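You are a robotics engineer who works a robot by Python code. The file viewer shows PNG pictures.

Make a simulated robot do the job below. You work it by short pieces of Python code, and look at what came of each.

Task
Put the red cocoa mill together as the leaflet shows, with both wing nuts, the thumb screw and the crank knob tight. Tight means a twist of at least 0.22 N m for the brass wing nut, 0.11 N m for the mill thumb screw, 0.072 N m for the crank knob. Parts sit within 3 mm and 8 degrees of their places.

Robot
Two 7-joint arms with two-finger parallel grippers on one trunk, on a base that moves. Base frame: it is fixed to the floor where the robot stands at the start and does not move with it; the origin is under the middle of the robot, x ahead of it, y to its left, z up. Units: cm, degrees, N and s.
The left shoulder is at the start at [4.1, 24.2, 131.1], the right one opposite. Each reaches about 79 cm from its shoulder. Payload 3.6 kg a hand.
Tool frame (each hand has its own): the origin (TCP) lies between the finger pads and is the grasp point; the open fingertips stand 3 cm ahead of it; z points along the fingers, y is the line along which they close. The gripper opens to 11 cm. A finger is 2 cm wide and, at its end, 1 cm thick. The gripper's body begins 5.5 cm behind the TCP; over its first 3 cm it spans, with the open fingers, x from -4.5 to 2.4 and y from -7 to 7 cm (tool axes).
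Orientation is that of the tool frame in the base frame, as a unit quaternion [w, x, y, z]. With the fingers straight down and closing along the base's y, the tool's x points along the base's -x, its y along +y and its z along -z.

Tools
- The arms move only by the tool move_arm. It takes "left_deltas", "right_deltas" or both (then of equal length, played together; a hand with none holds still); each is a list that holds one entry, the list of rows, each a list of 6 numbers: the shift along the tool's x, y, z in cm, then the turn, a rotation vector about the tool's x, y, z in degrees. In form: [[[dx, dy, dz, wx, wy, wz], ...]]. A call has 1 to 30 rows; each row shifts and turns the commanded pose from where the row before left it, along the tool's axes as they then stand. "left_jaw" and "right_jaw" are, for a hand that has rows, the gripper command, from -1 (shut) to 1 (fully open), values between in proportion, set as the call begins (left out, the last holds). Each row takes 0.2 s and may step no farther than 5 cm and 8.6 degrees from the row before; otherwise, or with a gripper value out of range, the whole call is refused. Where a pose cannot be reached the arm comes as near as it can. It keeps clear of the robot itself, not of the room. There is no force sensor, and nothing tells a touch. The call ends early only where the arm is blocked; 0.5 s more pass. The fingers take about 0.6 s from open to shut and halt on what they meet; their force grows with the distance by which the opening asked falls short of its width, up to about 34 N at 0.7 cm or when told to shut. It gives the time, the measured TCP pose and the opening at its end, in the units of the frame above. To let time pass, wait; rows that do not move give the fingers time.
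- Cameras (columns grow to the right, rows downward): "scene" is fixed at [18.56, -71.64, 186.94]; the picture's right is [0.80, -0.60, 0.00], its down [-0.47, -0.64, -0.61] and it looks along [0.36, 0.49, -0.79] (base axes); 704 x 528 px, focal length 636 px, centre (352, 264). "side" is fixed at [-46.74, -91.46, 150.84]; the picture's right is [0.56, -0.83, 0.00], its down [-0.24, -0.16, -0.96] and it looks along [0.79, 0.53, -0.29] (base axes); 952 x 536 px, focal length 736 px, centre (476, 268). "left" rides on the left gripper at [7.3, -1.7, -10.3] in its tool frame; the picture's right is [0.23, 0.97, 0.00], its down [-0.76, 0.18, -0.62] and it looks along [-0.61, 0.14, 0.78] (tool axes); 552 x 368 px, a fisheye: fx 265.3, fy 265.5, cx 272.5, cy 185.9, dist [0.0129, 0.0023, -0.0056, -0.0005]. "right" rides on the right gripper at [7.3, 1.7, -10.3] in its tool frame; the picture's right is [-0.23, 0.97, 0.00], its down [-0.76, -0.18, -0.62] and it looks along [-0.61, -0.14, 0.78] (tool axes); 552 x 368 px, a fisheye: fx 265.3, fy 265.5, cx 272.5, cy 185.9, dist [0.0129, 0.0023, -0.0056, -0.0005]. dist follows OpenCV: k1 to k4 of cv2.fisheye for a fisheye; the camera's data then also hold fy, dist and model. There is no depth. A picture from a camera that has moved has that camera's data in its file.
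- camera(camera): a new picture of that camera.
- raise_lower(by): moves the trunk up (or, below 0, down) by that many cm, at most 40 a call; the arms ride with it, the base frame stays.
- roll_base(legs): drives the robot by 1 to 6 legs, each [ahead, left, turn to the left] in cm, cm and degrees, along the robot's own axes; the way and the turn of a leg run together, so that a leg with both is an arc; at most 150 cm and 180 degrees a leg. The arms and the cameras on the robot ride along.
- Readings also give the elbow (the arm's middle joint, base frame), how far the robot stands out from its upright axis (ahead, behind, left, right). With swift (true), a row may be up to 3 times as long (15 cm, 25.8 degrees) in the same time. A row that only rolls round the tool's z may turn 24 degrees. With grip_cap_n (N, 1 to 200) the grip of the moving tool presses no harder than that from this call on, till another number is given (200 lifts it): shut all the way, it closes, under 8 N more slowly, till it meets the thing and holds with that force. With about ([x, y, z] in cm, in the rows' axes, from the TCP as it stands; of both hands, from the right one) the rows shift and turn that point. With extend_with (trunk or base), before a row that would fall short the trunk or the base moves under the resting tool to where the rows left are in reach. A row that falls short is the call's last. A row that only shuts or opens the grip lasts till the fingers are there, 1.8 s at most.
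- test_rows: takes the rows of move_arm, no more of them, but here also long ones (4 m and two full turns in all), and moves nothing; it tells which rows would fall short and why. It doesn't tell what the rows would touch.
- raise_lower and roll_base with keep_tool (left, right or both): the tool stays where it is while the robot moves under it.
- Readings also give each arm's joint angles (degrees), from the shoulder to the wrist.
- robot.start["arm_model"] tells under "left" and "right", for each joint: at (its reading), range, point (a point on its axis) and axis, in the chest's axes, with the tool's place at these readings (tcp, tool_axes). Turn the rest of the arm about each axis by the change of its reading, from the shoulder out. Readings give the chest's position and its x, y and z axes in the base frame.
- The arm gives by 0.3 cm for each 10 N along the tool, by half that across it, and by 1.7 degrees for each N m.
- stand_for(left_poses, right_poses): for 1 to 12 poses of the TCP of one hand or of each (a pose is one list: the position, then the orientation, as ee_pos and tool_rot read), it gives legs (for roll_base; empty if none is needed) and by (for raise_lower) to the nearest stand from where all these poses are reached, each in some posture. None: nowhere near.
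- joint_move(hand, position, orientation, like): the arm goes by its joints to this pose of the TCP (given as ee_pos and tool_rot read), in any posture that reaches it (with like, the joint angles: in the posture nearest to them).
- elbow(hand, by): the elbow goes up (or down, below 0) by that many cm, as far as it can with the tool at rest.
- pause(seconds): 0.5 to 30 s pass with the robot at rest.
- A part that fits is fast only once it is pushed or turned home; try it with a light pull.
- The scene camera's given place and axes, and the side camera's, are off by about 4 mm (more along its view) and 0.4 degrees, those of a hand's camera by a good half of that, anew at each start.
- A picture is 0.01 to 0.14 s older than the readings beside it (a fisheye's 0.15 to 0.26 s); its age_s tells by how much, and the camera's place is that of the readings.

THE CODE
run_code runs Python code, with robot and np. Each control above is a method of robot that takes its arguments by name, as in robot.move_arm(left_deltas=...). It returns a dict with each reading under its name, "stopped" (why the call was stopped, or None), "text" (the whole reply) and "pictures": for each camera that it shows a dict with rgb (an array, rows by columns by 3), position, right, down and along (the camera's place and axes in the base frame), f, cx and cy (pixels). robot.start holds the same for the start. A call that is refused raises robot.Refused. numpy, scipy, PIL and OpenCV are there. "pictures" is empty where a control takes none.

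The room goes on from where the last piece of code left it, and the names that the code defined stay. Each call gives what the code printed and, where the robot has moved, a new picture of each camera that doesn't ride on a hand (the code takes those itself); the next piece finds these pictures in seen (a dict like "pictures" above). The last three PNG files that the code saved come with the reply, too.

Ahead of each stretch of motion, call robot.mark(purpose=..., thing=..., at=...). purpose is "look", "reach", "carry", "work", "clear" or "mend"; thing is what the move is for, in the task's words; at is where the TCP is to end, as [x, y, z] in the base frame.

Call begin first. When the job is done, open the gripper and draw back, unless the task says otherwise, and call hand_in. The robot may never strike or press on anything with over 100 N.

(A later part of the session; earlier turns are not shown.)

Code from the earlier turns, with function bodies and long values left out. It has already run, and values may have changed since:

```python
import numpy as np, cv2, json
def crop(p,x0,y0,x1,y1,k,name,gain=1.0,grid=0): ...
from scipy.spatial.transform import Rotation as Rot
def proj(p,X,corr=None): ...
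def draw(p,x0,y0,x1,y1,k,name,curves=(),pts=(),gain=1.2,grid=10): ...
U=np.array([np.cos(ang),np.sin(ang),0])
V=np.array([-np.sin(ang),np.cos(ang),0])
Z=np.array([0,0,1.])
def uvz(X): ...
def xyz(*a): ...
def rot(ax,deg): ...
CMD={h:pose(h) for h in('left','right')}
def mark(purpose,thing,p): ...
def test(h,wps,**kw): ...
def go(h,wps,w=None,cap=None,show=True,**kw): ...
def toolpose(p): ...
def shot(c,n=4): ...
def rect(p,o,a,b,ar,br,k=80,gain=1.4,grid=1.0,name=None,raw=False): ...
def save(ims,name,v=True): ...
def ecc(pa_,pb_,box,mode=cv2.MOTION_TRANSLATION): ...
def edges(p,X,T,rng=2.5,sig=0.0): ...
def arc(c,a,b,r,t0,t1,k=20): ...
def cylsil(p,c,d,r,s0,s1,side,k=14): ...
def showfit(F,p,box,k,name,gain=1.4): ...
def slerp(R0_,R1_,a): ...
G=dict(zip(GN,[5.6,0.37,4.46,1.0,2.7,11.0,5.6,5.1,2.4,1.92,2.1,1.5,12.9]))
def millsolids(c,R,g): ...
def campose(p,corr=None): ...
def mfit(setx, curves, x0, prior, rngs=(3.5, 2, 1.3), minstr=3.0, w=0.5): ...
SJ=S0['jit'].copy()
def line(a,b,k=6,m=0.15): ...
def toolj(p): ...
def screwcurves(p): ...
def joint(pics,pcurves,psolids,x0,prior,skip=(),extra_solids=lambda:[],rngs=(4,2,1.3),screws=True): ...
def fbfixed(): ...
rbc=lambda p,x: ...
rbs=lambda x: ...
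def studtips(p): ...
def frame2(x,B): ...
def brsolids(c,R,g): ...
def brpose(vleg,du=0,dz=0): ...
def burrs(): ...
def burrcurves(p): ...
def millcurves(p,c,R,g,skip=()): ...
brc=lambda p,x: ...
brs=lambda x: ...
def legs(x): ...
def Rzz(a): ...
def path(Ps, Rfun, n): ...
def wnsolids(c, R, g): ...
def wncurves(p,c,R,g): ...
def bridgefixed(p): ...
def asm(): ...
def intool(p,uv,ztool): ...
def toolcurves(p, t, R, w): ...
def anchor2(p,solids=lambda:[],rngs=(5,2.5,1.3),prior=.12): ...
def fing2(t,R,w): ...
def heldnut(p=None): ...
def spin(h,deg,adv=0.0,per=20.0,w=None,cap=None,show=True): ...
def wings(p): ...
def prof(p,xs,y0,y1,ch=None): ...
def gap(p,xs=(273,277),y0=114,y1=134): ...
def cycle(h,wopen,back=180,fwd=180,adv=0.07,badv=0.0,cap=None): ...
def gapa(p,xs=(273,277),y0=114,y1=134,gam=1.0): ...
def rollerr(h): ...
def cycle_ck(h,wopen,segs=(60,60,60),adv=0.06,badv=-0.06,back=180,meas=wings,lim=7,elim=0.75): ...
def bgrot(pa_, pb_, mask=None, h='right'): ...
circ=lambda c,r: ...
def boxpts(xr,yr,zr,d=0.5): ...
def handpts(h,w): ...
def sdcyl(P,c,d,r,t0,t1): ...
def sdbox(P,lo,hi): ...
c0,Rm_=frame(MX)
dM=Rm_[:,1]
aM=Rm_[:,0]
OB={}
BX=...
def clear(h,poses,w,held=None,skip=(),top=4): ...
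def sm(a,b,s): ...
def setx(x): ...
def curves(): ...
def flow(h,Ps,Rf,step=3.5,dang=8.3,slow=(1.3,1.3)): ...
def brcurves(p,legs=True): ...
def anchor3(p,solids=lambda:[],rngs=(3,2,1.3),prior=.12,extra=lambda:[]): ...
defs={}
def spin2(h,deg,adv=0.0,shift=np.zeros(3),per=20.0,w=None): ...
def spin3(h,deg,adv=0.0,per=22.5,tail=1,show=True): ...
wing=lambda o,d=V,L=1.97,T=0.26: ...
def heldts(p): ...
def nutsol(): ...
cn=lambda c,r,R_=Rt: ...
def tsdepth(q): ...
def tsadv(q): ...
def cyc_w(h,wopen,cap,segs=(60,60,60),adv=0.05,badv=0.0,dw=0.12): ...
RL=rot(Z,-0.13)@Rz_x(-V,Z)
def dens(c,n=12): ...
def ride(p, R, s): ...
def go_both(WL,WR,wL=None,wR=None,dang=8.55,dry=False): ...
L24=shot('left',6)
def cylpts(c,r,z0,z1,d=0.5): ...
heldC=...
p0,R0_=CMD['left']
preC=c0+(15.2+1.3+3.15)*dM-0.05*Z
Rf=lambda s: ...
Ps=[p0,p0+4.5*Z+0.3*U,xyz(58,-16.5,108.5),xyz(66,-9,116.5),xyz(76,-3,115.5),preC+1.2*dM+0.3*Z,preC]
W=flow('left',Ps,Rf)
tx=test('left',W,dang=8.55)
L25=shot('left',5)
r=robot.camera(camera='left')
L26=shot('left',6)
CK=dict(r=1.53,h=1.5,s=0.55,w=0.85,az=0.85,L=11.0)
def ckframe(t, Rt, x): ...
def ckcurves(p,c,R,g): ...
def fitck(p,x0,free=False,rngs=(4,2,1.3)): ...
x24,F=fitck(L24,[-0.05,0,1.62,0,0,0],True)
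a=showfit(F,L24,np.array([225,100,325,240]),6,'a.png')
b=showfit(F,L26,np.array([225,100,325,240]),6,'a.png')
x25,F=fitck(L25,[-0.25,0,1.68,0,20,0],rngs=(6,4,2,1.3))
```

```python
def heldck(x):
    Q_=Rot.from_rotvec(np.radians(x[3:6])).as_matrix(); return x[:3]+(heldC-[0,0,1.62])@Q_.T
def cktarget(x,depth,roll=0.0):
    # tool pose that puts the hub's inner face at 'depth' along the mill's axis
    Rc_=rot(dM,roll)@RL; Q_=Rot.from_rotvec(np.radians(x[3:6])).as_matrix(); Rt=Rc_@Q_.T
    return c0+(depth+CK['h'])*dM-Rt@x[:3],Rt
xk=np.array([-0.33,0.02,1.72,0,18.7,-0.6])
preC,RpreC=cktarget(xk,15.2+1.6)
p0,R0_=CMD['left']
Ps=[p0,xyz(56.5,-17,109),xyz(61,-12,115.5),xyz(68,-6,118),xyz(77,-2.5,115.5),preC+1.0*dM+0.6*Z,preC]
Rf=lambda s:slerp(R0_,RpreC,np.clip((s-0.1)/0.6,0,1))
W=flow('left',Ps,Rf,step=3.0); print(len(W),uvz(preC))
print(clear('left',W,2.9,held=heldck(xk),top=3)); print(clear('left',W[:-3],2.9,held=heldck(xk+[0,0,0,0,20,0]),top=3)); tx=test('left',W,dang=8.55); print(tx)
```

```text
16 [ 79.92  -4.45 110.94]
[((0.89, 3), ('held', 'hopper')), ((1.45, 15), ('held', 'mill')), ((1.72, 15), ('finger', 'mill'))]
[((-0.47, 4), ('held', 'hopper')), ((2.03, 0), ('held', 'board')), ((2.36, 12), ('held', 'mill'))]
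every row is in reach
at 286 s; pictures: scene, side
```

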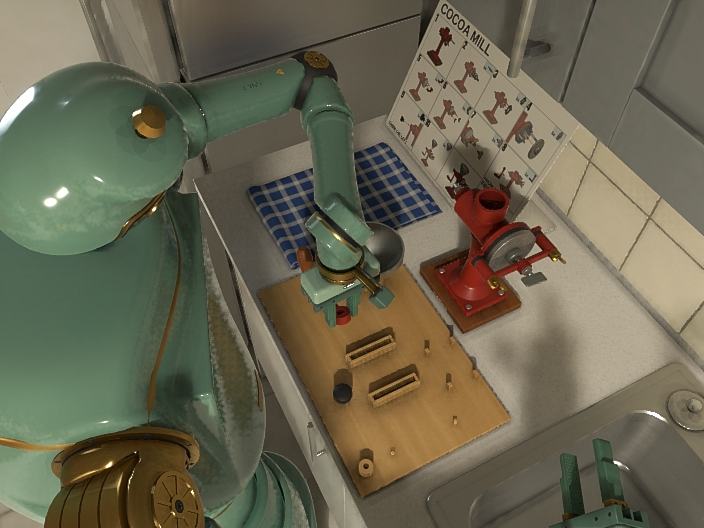

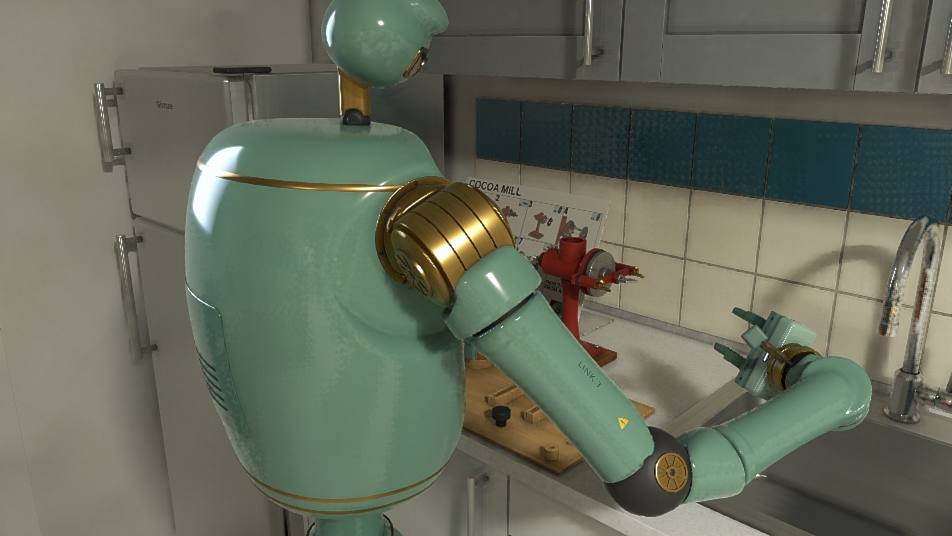

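```python
Ps=[p0,xyz(54.3,-19.3,110),xyz(57.5,-18,117),xyz(66,-9,119.3),xyz(76.5,-2.5,116),preC+1.0*dM+0.6*Z,preC]
Rf=lambda s:slerp(R0_,RpreC,np.clip((s-0.2)/0.55,0,1))
W=flow('left',Ps,Rf,step=3.0); print(len(W),uvz(preC))
c1=clear('left',W[:-3],2.9,held=heldck(xk),top=2); c2=clear('left',W[1:-3],2.9,held=heldck(xk+[0,0,0,0,20,0]),top=2); tx=test('left',W,dang=8.55); print(c1,c2,tx)
if c1[0][0][0]>2.2 and c2[0][0][0]>1.2 and 'every' in tx:
    go('left',W+[W[-1]],dang=8.55)
    L27=shot('left',6); crop(L27,130,20,430,260,3.5,'a.png',gain=1.4,grid=20)
```

```text
18 [ 79.92  -4.45 110.94]
[((2.65, 8), ('wrist', 'cupboard')), ((3.77, 1), ('held', 'hopper'))] [((2.34, 13), ('held', 'mill')), ((2.65, 7), ('wrist', 'cupboard'))] every row is in reach
left t 290.5 [ 80.15  -4.37 110.82] err [ 0.23  0.08 -0.12] [ 0.06  0.14 -0.23] w 2.92 q [  54.   65.  -60.   77.  -51.   76. -113.] el [ 54.  23. 122.]
at 290 s; pictures: scene, side, a.png
```

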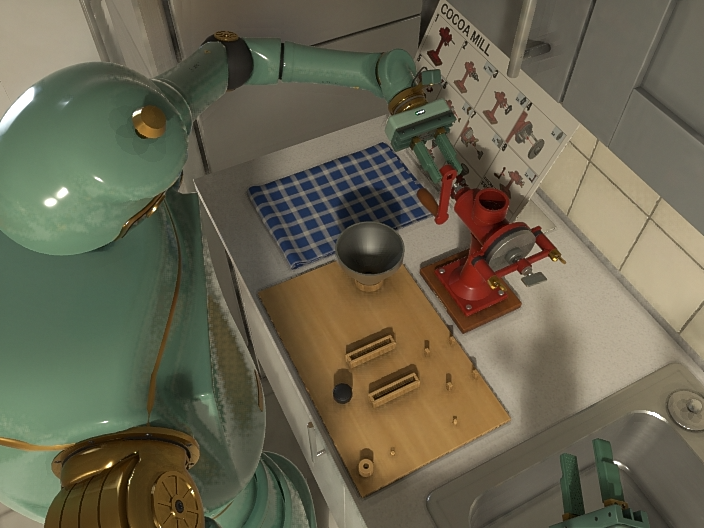

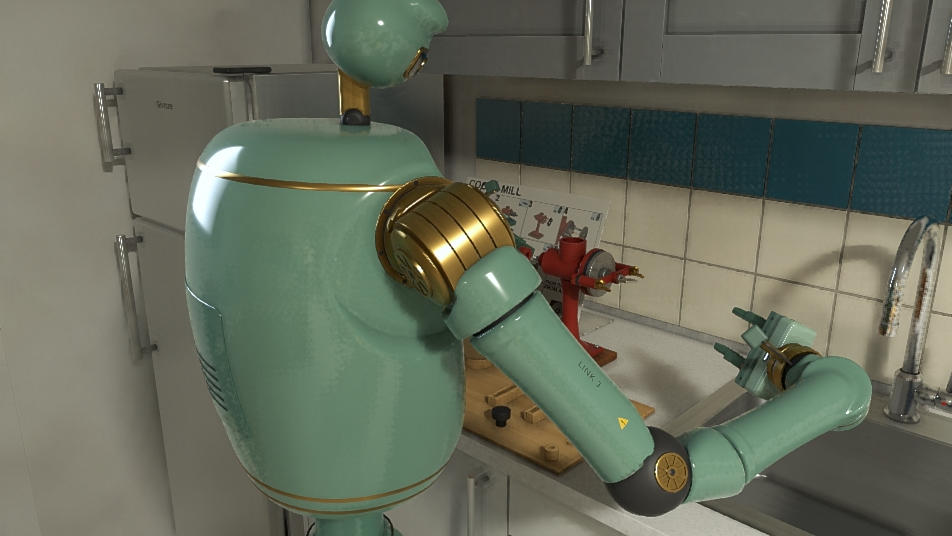

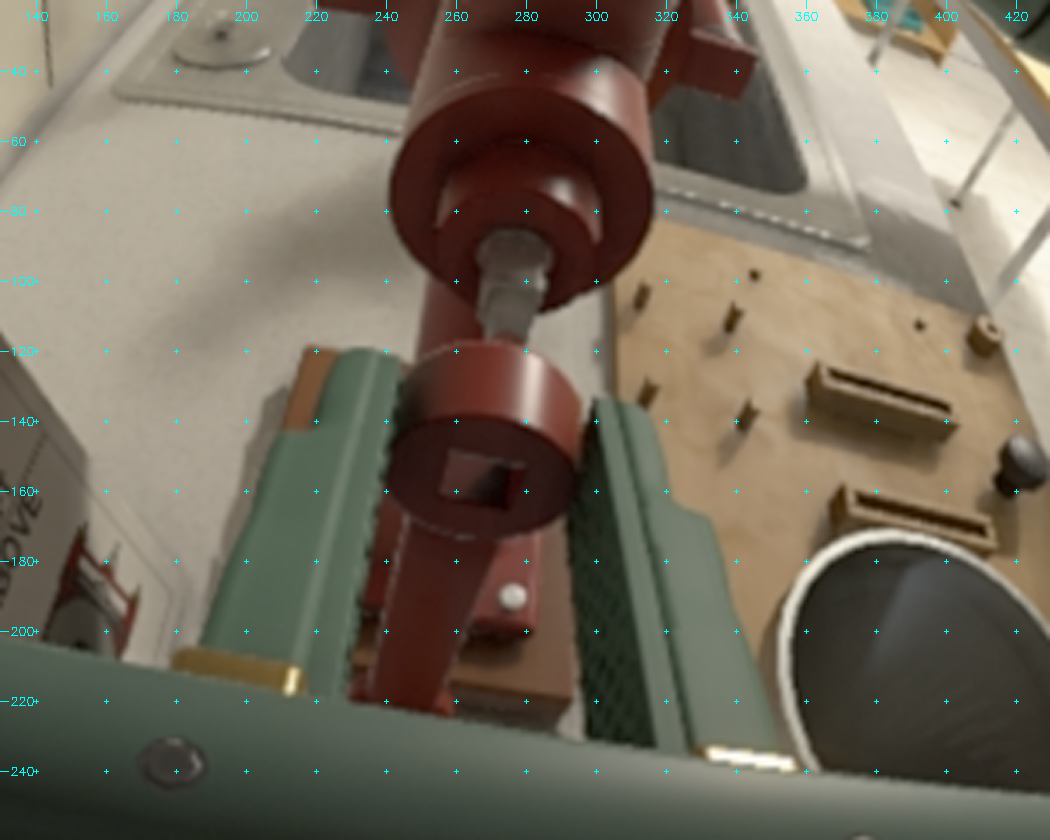

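```python
def cksolids(c,R):
    a,b,d=R.T; return [(c,d,1.53,0,1.5),(c+1.15*d,a,0.75,-11,0),(c-11*a,d,1.3,-6.4,1.5)]
t,Rt=toolpose(L27); cR=ckframe(t,Rt,xk)
F=anchor2(L27,lambda:cksolids(*cR),prior=.2)
x27,F2=fitck(L27,xk)
t,Rt=toolj(L27); ck_c,ck_R=ckframe(t,Rt,x27)
print('inner face centre rel. mill',Rm_.T@(ck_c+CK['h']*ck_R[:,2]-c0),'axis',uvz(ck_R[:,2])*57.3,'up',uvz(ck_R[:,0])*57.3)
a=showfit(F+F2,L27,np.array([215,0,345,230]),4.2,'a.png')
S27=shot('scene',8); S27['jit']=SJ.copy()
def ckdraw(c,R):
    a,b,d=R.T; e=c-11*a
    return [arc(c,a,b,1.53,0,360,40)[0],arc(c+1.48*d,a,b,1.53,0,360,40)[0],arc(e+1.48*d,a,b,1.35,0,360,40)[0],[e+1.48*d,e-6.4*d],[c+1.48*d+0.57*(i*a+j*b) for i,j in((1,1),(1,-1),(-1,-1),(-1,1),(1,1))],
            [c+1.48*d+0.9*b-1.2*a,e+1.48*d+0.9*b],[c+1.48*d-0.9*b-1.2*a,e+1.48*d-0.9*b]]
shaft=[[c0+11*dM,c0+17*dM]]+[arc(c0+v*dM,aM,Z,r,0,360,30)[0] for v,r in((12.53,1.53),(15.2,0.4))]
b=draw(S27,410,150,490,235,11,'a.png',curves=ckdraw(ck_c,ck_R)+shaft,gain=1.4)
save([a,b],'a.png',False)
crop(L27,250,70,305,125,16,'b.png',gain=1.6,grid=10);
```

```text
anchor left [ 0.1  -0.05  0.2   0.15  0.08  0.09] [0.03 0.03 0.03 0.08 0.09 0.08] tool [ 80.12  -4.64 110.79] z [ -0.23 -54.27 -18.38]
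[-0.43  0.02  1.93 -0.78 18.74  0.49] [0.04 0.01 0.06 0.52 0.44 0.22]
inner face centre rel. mill [ 0.17 16.45 -0.32] axis [ -1.24 -57.29   0.02] up [-0.81  0.04 57.29]
at 290 s; pictures: a.png, b.png
```

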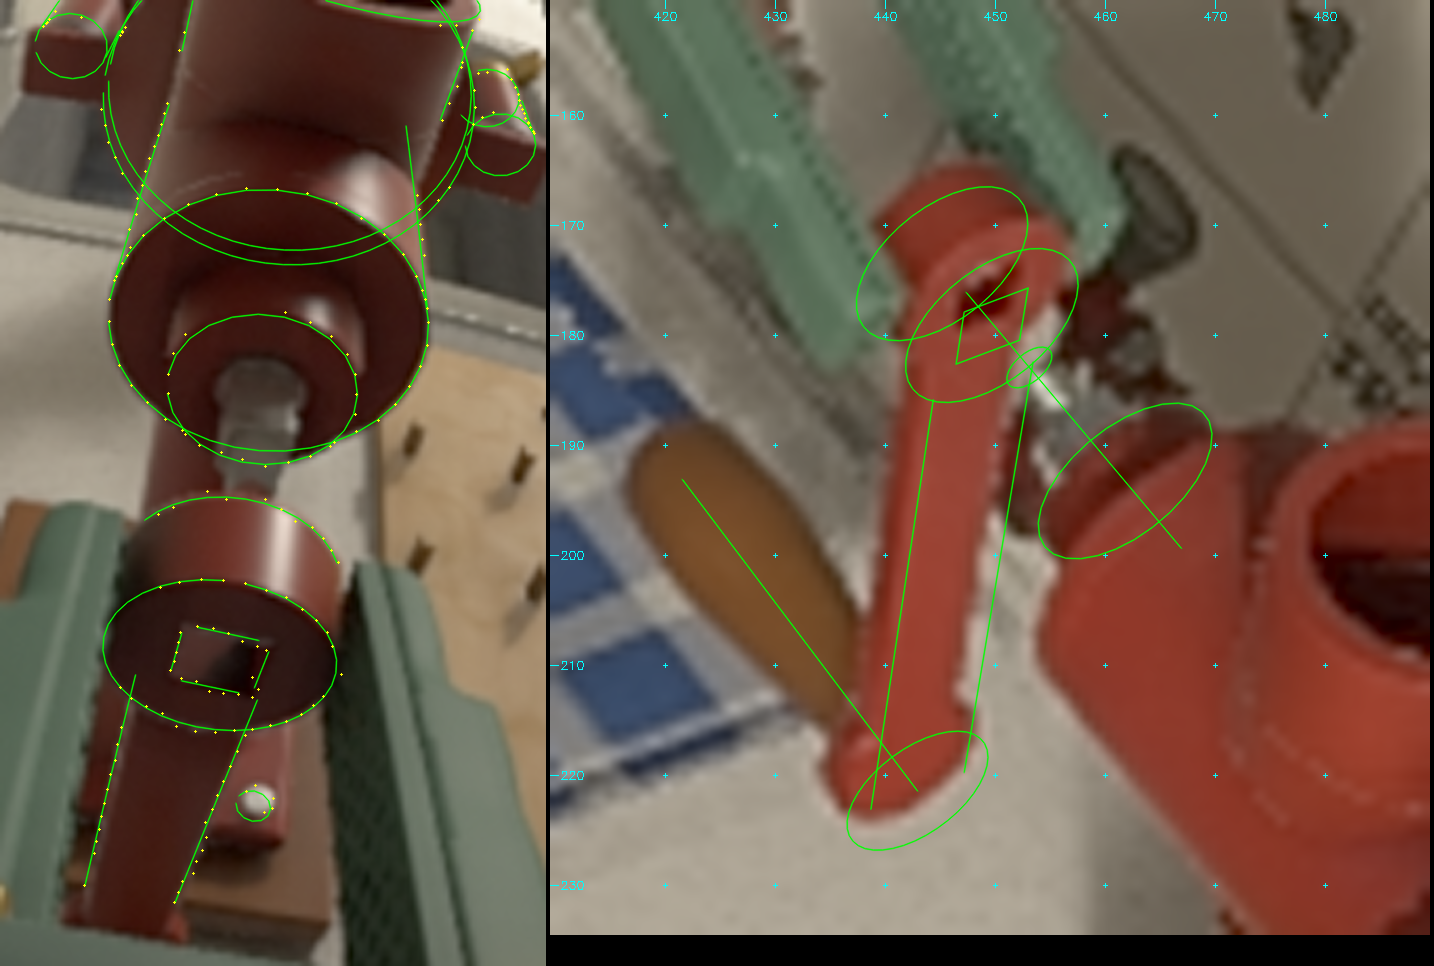

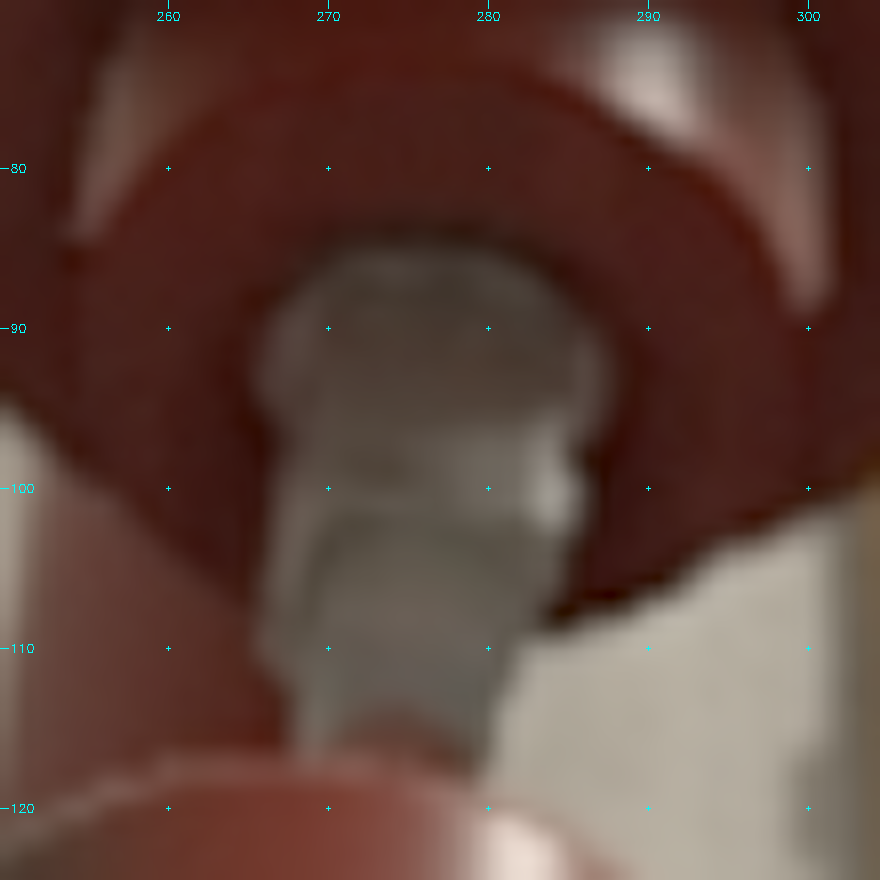

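```python
CK.update(r=1.5,er=1.35,L=11.0,w=0.88,az=0.9)
def ckcurves2(p,c,R,g):
    a,b,d=R.T; e=c-g['L']*a; sc=p['cam']!='left'
    sqr=lambda o:[line(q0,q1,4) for q0,q1 in zip(*(lambda q:(q,q[1:]+q[:1]))([o+g['s']*(i*a+j*b) for i,j in((1,1),(1,-1),(-1,-1),(-1,1))]))]
    if not sc:
        C=[arc(c,a,b,g['r'],-60,60,14),arc(c,a,b,g['r'],125,235,14),arc(c+g['h']*d,a,b,g['r'],-55,55,14)]+sqr(c)
        C+=[line(c+g['az']*d+sg*g['w']*b-3.2*a,c+g['az']*d+sg*g['w']*b-9.5*a,12,0) for sg in(1,-1)]
    else:
        C=[arc(c,a,b,g['r'],-20,90,10),arc(c+g['h']*d,a,b,g['r'],-110,110,20),arc(e+g['h']*d,a,b,g['er'],110,290,14)]+sqr(c+g['h']*d)
        C+=[cylsil(p,c,d,g['r'],0.2,g['h']-0.2,-1,4)]
        C+=[line(c+g['h']*d-g['w']*b-3.5*a,c+g['h']*d-g['w']*b-9*a,10,0),line(c+g['az']*d+g['w']*b-3.5*a,c+g['az']*d+g['w']*b-7*a,8,0)]
    return C
def leftend(p):
    C=millcurves(p,c0,Rm_,G,('bore','sN','sF','x')); return list(C.values())+screwcurves(p)
def jointck(PL,PS,xw0,free=True,rngs=(3,2,1.3)):
    # xw: inner face centre in the mill's axes (3), turns (deg) about the crank's own axes from the nominal pose
    st={}; names=('r','h','s','w','az','L','er'); j0=PL['jit'].copy()
    def setx(x):
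        g=dict(CK); g.update({k:v for k,v in zip(names,x[18:])})
        PL['jit']=x[6:12].copy(); PS['jit']=SJ+x[12:18]
        R=RL@Rot.from_rotvec(np.radians(x[3:6])).as_matrix(); st['g']=g; st['f']=(c0+Rm_@x[:3]-g['h']*R[:,2],R)
    def curves():
        so=millsolids(c0,Rm_,G)+asm(); ck=cksolids(*st['f']); out=[]
        for p in(PL,PS):
            out+=[(p,X,T,so+ck) for X,T in leftend(p)]+[(p,X,T,so) for X,T in ckcurves2(p,*st['f'],st['g'])]
        return out
    x0=np.r_[xw0,j0,np.zeros(6),[CK[k] for k in names]]
    pr_=[.4,.4,.4,1.5,3,2]+[.2]*3+[.15]*3+[.05]*3+[.03]*3+([.08,.08,.05,.08,.2,.2,.1] if free else [.005]*7)
    x,sd,F=mfit(setx,curves,x0,pr_,rngs); print('crank',x[:6],sd[:6]); print('jit',x[6:18]); print('dims',x[18:],sd[18:]); return x,F,st
xj,F,stj=jointck(L27,S27,[0.17,16.7,-0.05,-0.5,0,0.5])
a=showfit(F,L27,np.array([215,0,345,230]),4.2,'a.png'); b=showfit(F,S27,np.array([410,150,515,235]),11,'a.png'); save([a,b],'a.png',False)
```

```text
crank [ 0.22 16.76  0.02 -0.8  -0.83  0.98] [0.02 0.02 0.03 0.55 0.33 0.21]
jit [ 0.08  0.    0.22  0.32  0.18 -0.01 -0.01 -0.01 -0.05 -0.01  0.01 -0.01]
dims [ 1.46  1.49  0.54  0.89  0.95 11.15  1.36] [0.01 0.02 0.01 0.01 0.07 0.11 0.05]
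at 290 s; pictures: a.png
```

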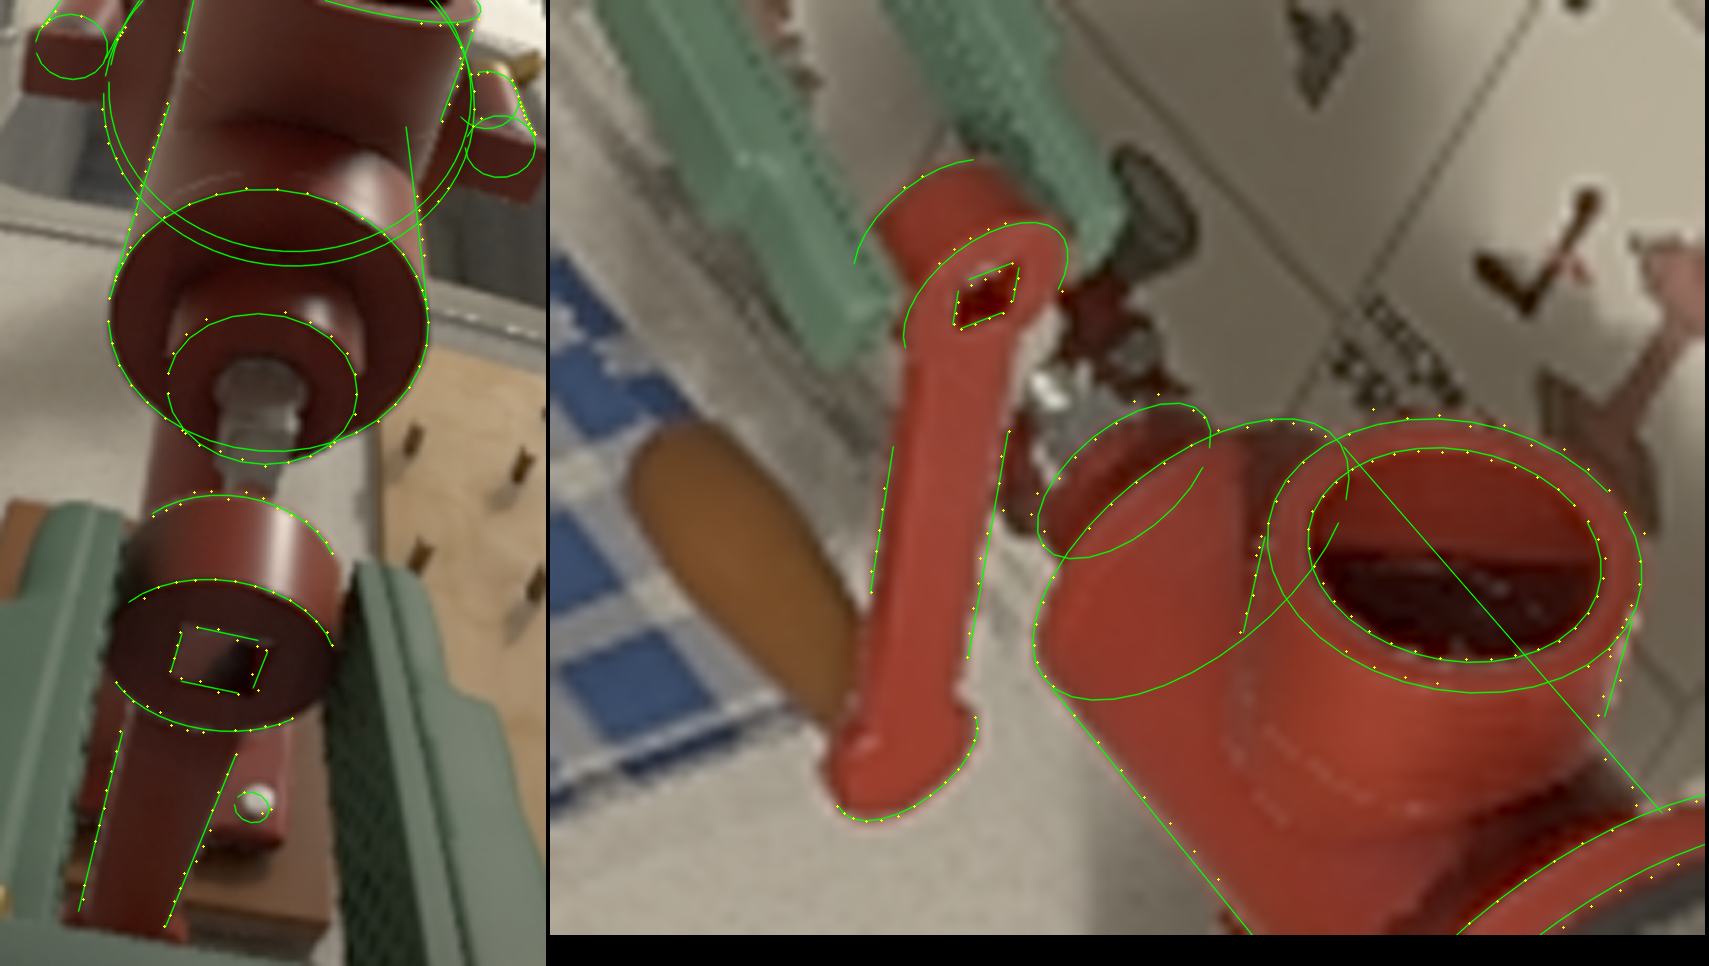

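```python
CK.update({k:v for k,v in zip(('r','h','s','w','az','L','er'),xj[18:])})
Lq=shot('left',24); Lq['jit']=L27['jit'].copy()
def enh(p,o,a,b,ar,br,k,lo=None,hi=None,curves=()):
    im,A,B=rect(p,o,a,b,ar,br,k,raw=True); g=im[...,1:].mean(2)
    lo=np.percentile(g,2) if lo is None else lo; hi=np.percentile(g,90) if hi is None else hi
    o_=np.repeat(np.clip((g-lo)/(hi-lo)*255,0,255).astype(np.uint8)[...,None],3,2).copy()
    for x in np.arange(-1,1.1,0.5):
        for y in np.arange(-1,2.1,0.5): cv2.drawMarker(o_,(int((x-ar[0])*k),int((br[1]-y)*k)),(0,255,0),cv2.MARKER_CROSS,7,1)
    return o_
a=enh(Lq,c0+14.1*dM,-aM,Z,(-1.2,1.2),(-1.2,2.0),260,15,62)
b=enh(Lq,c0+13.0*dM+0.51*Z,-aM,-dM,(-1.2,1.2),(-2.2,1.0),260,15,62)
save([a,b],'a.png',False)
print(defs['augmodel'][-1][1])
```

```text
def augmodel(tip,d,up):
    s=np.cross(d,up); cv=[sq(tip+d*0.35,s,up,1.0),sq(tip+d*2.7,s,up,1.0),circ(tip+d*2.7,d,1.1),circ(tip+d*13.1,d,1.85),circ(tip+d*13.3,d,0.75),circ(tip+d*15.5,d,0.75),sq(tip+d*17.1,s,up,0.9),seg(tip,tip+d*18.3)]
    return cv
at 290 s; pictures: a.png
```

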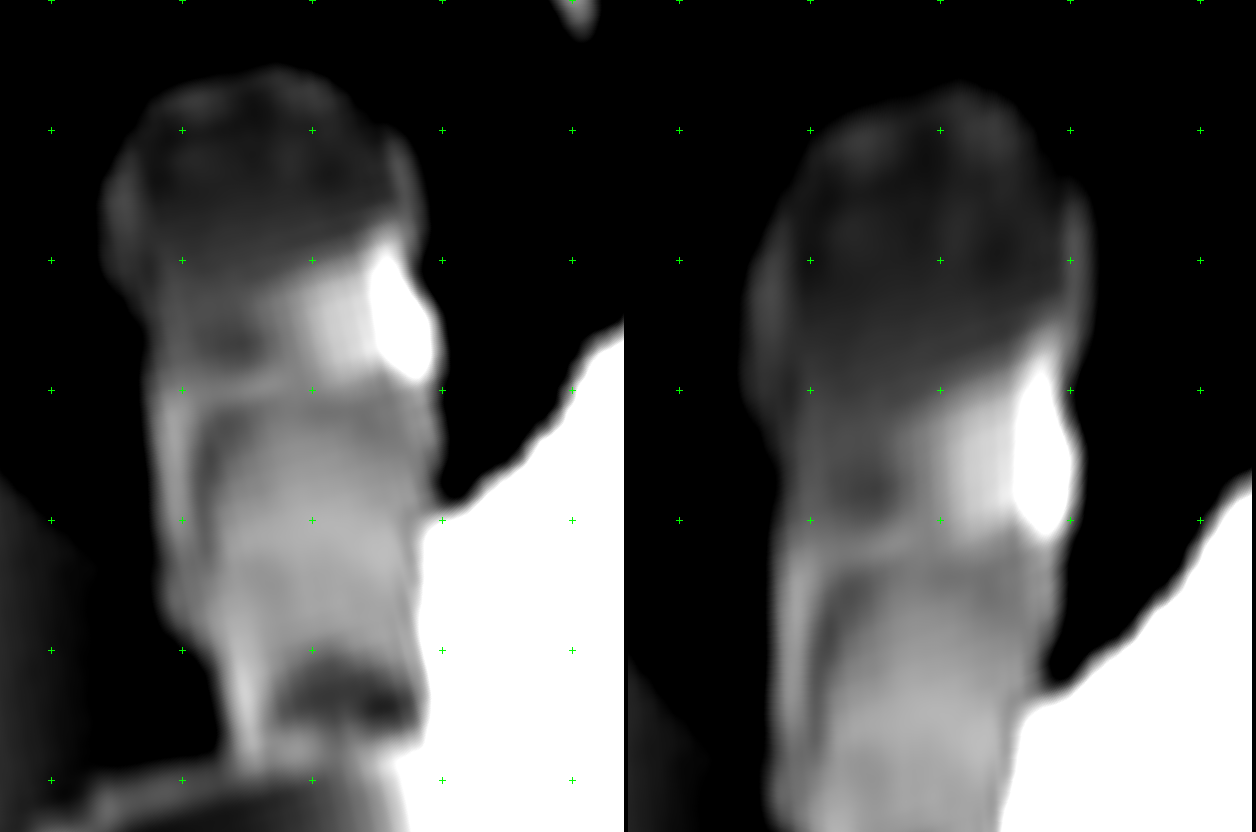

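```python
def ckmove(pic,f,xw,roll=-0.7):
    # commanded pose that takes the fitted crank frame f to the inner-face place xw (mill axes)
    c,R=f; face=c+CK['h']*R[:,2]; Rn=RL@Rzz(roll); Q_=Rn@R.T
    t,Rt=toolj(pic); tn=c0+Rm_@np.array(xw)+Q_@(t-face)
    return pic['cmd'][0]+(tn-t),Q_@pic['cmd'][1]
pa,Ra=ckmove(L27,stj['f'],[0,15.7,0.0]); pb=pa-1.3*dM; print(uvz(pa),uvz(pb))
mark('work','crank',pa-3.15*dM)
go('left',[(pa,Ra,0.6),(pb,Ra,0.45),(pb,Ra)])
L28=shot('left',8); S28=shot('scene',8); L28['jit']=L27['jit'].copy()
xj2,F,stj2=jointck(L28,S28,[0,14.4,0,0,0,-0.7],free=False)
a=showfit(F,L28,np.array([215,20,345,230]),4.4,'a.png'); b=showfit(F,S28,np.array([420,155,515,240]),11,'a.png'); save([a,b],'a.png',False)
```

```text
[ 79.67  -5.5  110.88] [ 79.67  -6.8  110.88]
left t 291.8 [ 79.83  -6.66 110.88] err [0.17 0.14 0.  ] [-0.32  0.08 -0.17] w 2.92 q [  53.   64.  -59.   80.  -50.   71. -109.] el [ 53.  22. 122.]
crank [-0.11 14.56  0.19  0.51  1.33 -0.63] [0.02 0.03 0.03 0.55 0.24 0.17]
jit [ 0.18  0.22  0.21  0.53  0.07  0.04 -0.   -0.   -0.07 -0.01 -0.   -0.01]
dims [ 1.46  1.49  0.54  0.89  0.95 11.15  1.36] [0. 0. 0. 0. 0. 0. 0.]
at 292 s; pictures: scene, side, a.png
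```

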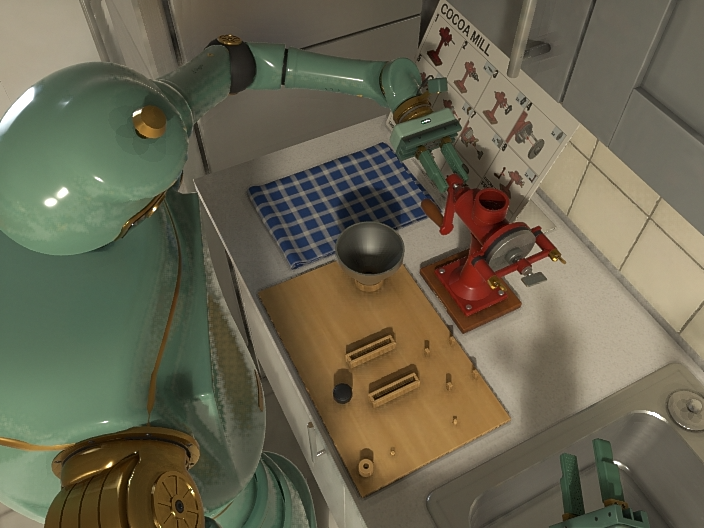

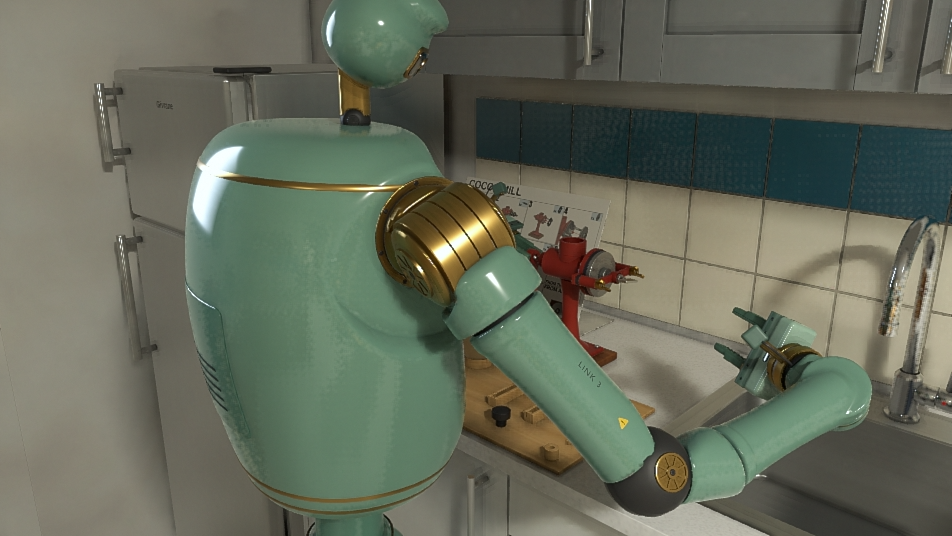

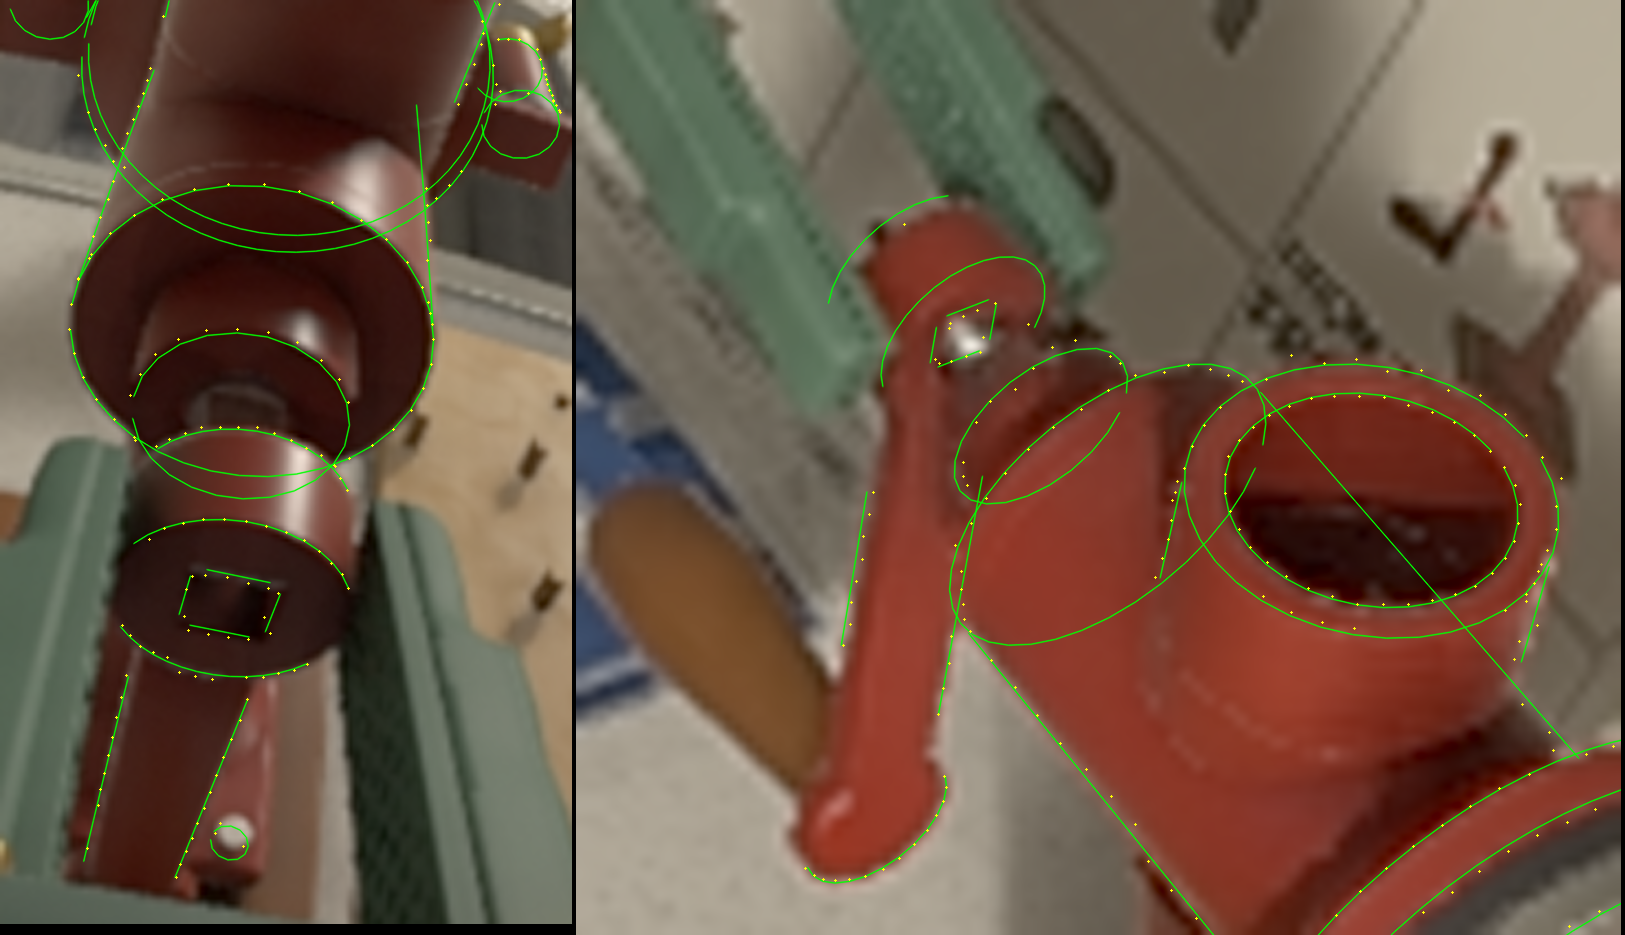

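```python
tc,Rc=campose(L27); CKcam=(Rc.T@(stj['f'][0]-tc),Rc.T@stj['f'][1])
def ckfrom(p):
    tc,Rc=campose(p); return tc+Rc@CKcam[0],Rc@CKcam[1]
def ckstate(p,j0=None,box=(215,20,345,230)):
    p['jit']=(L27['jit'] if j0 is None else j0).copy(); x0=p['jit'].copy()
    def setx(x): p['jit']=x.copy()
    def curves():
        so=millsolids(c0,Rm_,G)+asm()+cksolids(*ckfrom(p)); return [(p,X,T,so) for X,T in leftend(p)]
    x,sd,F=mfit(setx,curves,x0,[.25]*3+[.15]*3,(4,2,1.3)); c,R=ckfrom(p)
    print('jit',x,sd); print('face',Rm_.T@(c+CK['h']*R[:,2]-c0),'turn',np.degrees(Rot.from_matrix(RL.T@R).as_rotvec()))
    res=[]
    for X,T in ckcurves2(p,c,R,CK):
        e=edges(p,X,T,2.0); k=e[2]>3
        res.append(round(float(np.median(((proj(p,X)-e[0])*e[1]).sum(1)[k])),2) if k.any() else None)
        F.append((p,X,e))
    print('hub residuals',res); return showfit(F,p,np.array(box),4.4,'a.png')
print(ckstate(L27) is None)
a=ckstate(L28)
```

```text
jit [ 0.07  0.03  0.26  0.42  0.2  -0.  ] [0.03 0.03 0.04 0.08 0.1  0.08]
face [ 0.22 16.74  0.  ] turn [-0.79 -0.73  0.97]
hub residuals [0.0, -0.1, 0.2, 0.5, -0.1, 0.2, 1.3, -0.05, 0.0]
False
jit [ 0.18  0.24  0.17  0.52  0.1  -0.05] [0.02 0.02 0.03 0.07 0.08 0.07]
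face [-0.14 14.57  0.14] turn [ 0.05  0.52 -0.54]
hub residuals [0.0, 0.0, 0.8, 1.2, 0.65, -0.95, 1.0, -0.1, -0.25]
at 292 s; pictures: a.png
```

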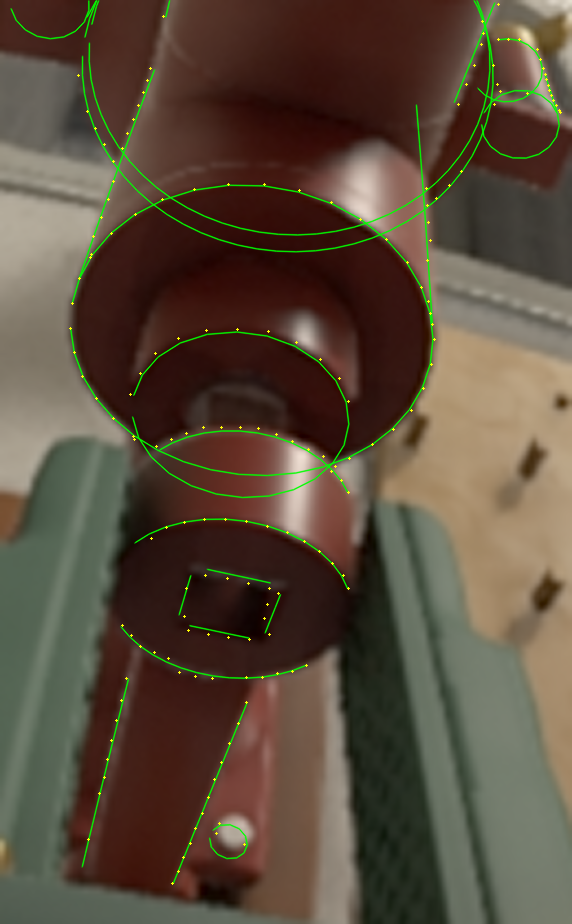

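```python
p,R=CMD['left']; pa=p+0.12*U-0.08*Z-0.15*dM; pb=pa-0.7*dM
go('left',[(pa,R),(pb,R,0.25),(pb,R)])
L29=shot('left',8); a=ckstate(L29); S29=shot('scene',8)
print('scene shift of the hand',ecc(S28,S29,(415,128,452,172)))
```

```text
left t 293.0 [ 79.88  -7.59 110.7 ] err [ 0.09  0.06 -0.1 ] [-0.32  0.08 -0.17] w 2.92 q [  54.   63.  -60.   80.  -51.   70. -108.] el [ 54.  22. 122.]
jit [ 0.08  0.16 -0.01  0.5  -0.04  0.05] [0.02 0.02 0.03 0.07 0.07 0.07]
face [ 0.08 13.74  0.07] turn [ 0.06  0.46 -0.55]
hub residuals [0.0, -0.15, 1.0, 0.55, 0.1, -0.65, 0.8, -0.1, -0.05]
Traceback (most recent call last):
  File "code150", line 5, in <module>
    print('scene shift of the hand',ecc(S28,S29,(415,128,452,172)))
                                    ~~~^^^^^^^^^^^^^^^^^^^^^^^^^^^
  File "code35", line 6, in ecc
    c,w=cv2.findTransformECC(a,b,np.eye(2,3,dtype=np.float32),mode,(3,100,1e-6),None,1); return round(c,2),w[:,2]
        ~~~~~~~~~~~~~~~~~~~~^^^^^^^^^^^^^^^^^^^^^^^^^^^^^^^^^^^^^^^^^^^^^^^^^^^^^^^^^^^
cv2.error: OpenCV(4.12.0) /io/opencv/modules/video/src/ecc.cpp:589: error: (-7:Iterations do not converge) The algorithm stopped before its convergence. The correlation is going to be minimized. Images may be uncorrelated or non-overlapped in function 'findTransformECC'
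at 293 s; pictures: scene, side, a.png
```

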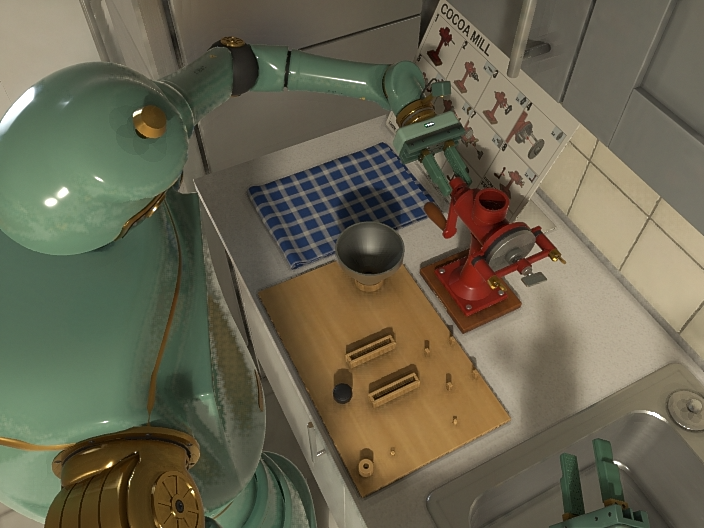

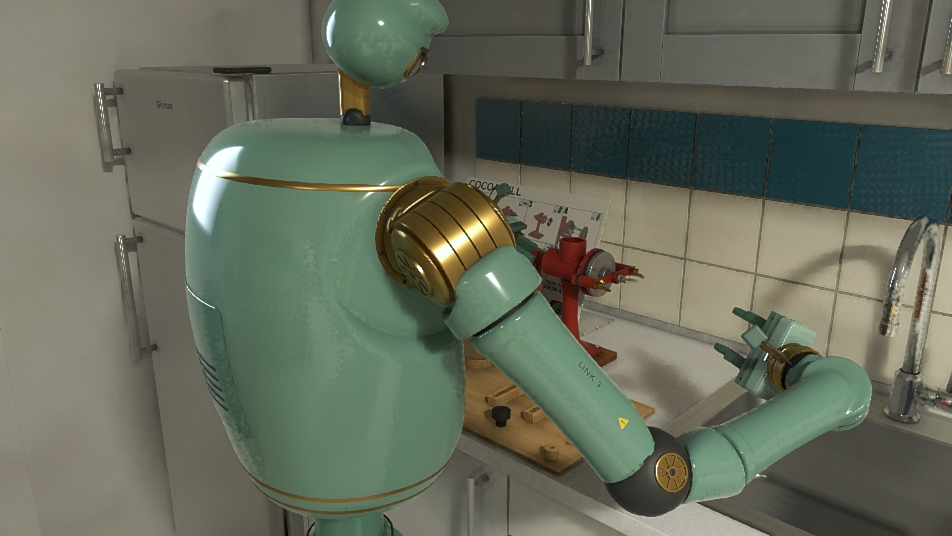

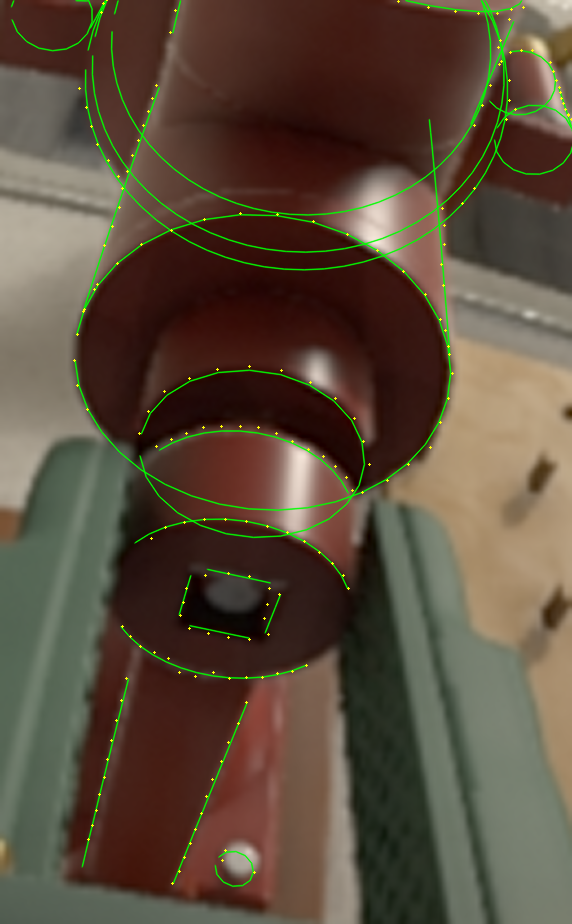

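```python
p,R=CMD['left']; pa=p-0.03*U-0.03*Z-0.3*dM; pb=pa-0.6*dM
go('left',[(pa,R),(pb,R,0.3),(pb,R)])
L30=shot('left',8); a=ckstate(L30); S30=shot('scene',8)
save([a,crop(S30,420,155,500,240,11,'a.png',gain=1.4)],'a.png',False)
```

```text
left t 294.0 [ 80.12  -8.49 110.8 ] err [0.37 0.06 0.03] [-0.19  0.09 -0.18] w 2.92 q [  54.   62.  -60.   80.  -51.   69. -107.] el [ 54.  21. 122.]
jit [0.16 0.12 0.08 0.43 0.07 0.02] [0.02 0.02 0.03 0.07 0.07 0.07]
face [ 0.1  12.88  0.08] turn [-0.1   0.41 -0.54]
hub residuals [0.0, -0.3, 0.85, -0.55, -0.25, -1.2, -0.05, -0.1, -0.1]
at 294 s; pictures: scene, side, a.png
```

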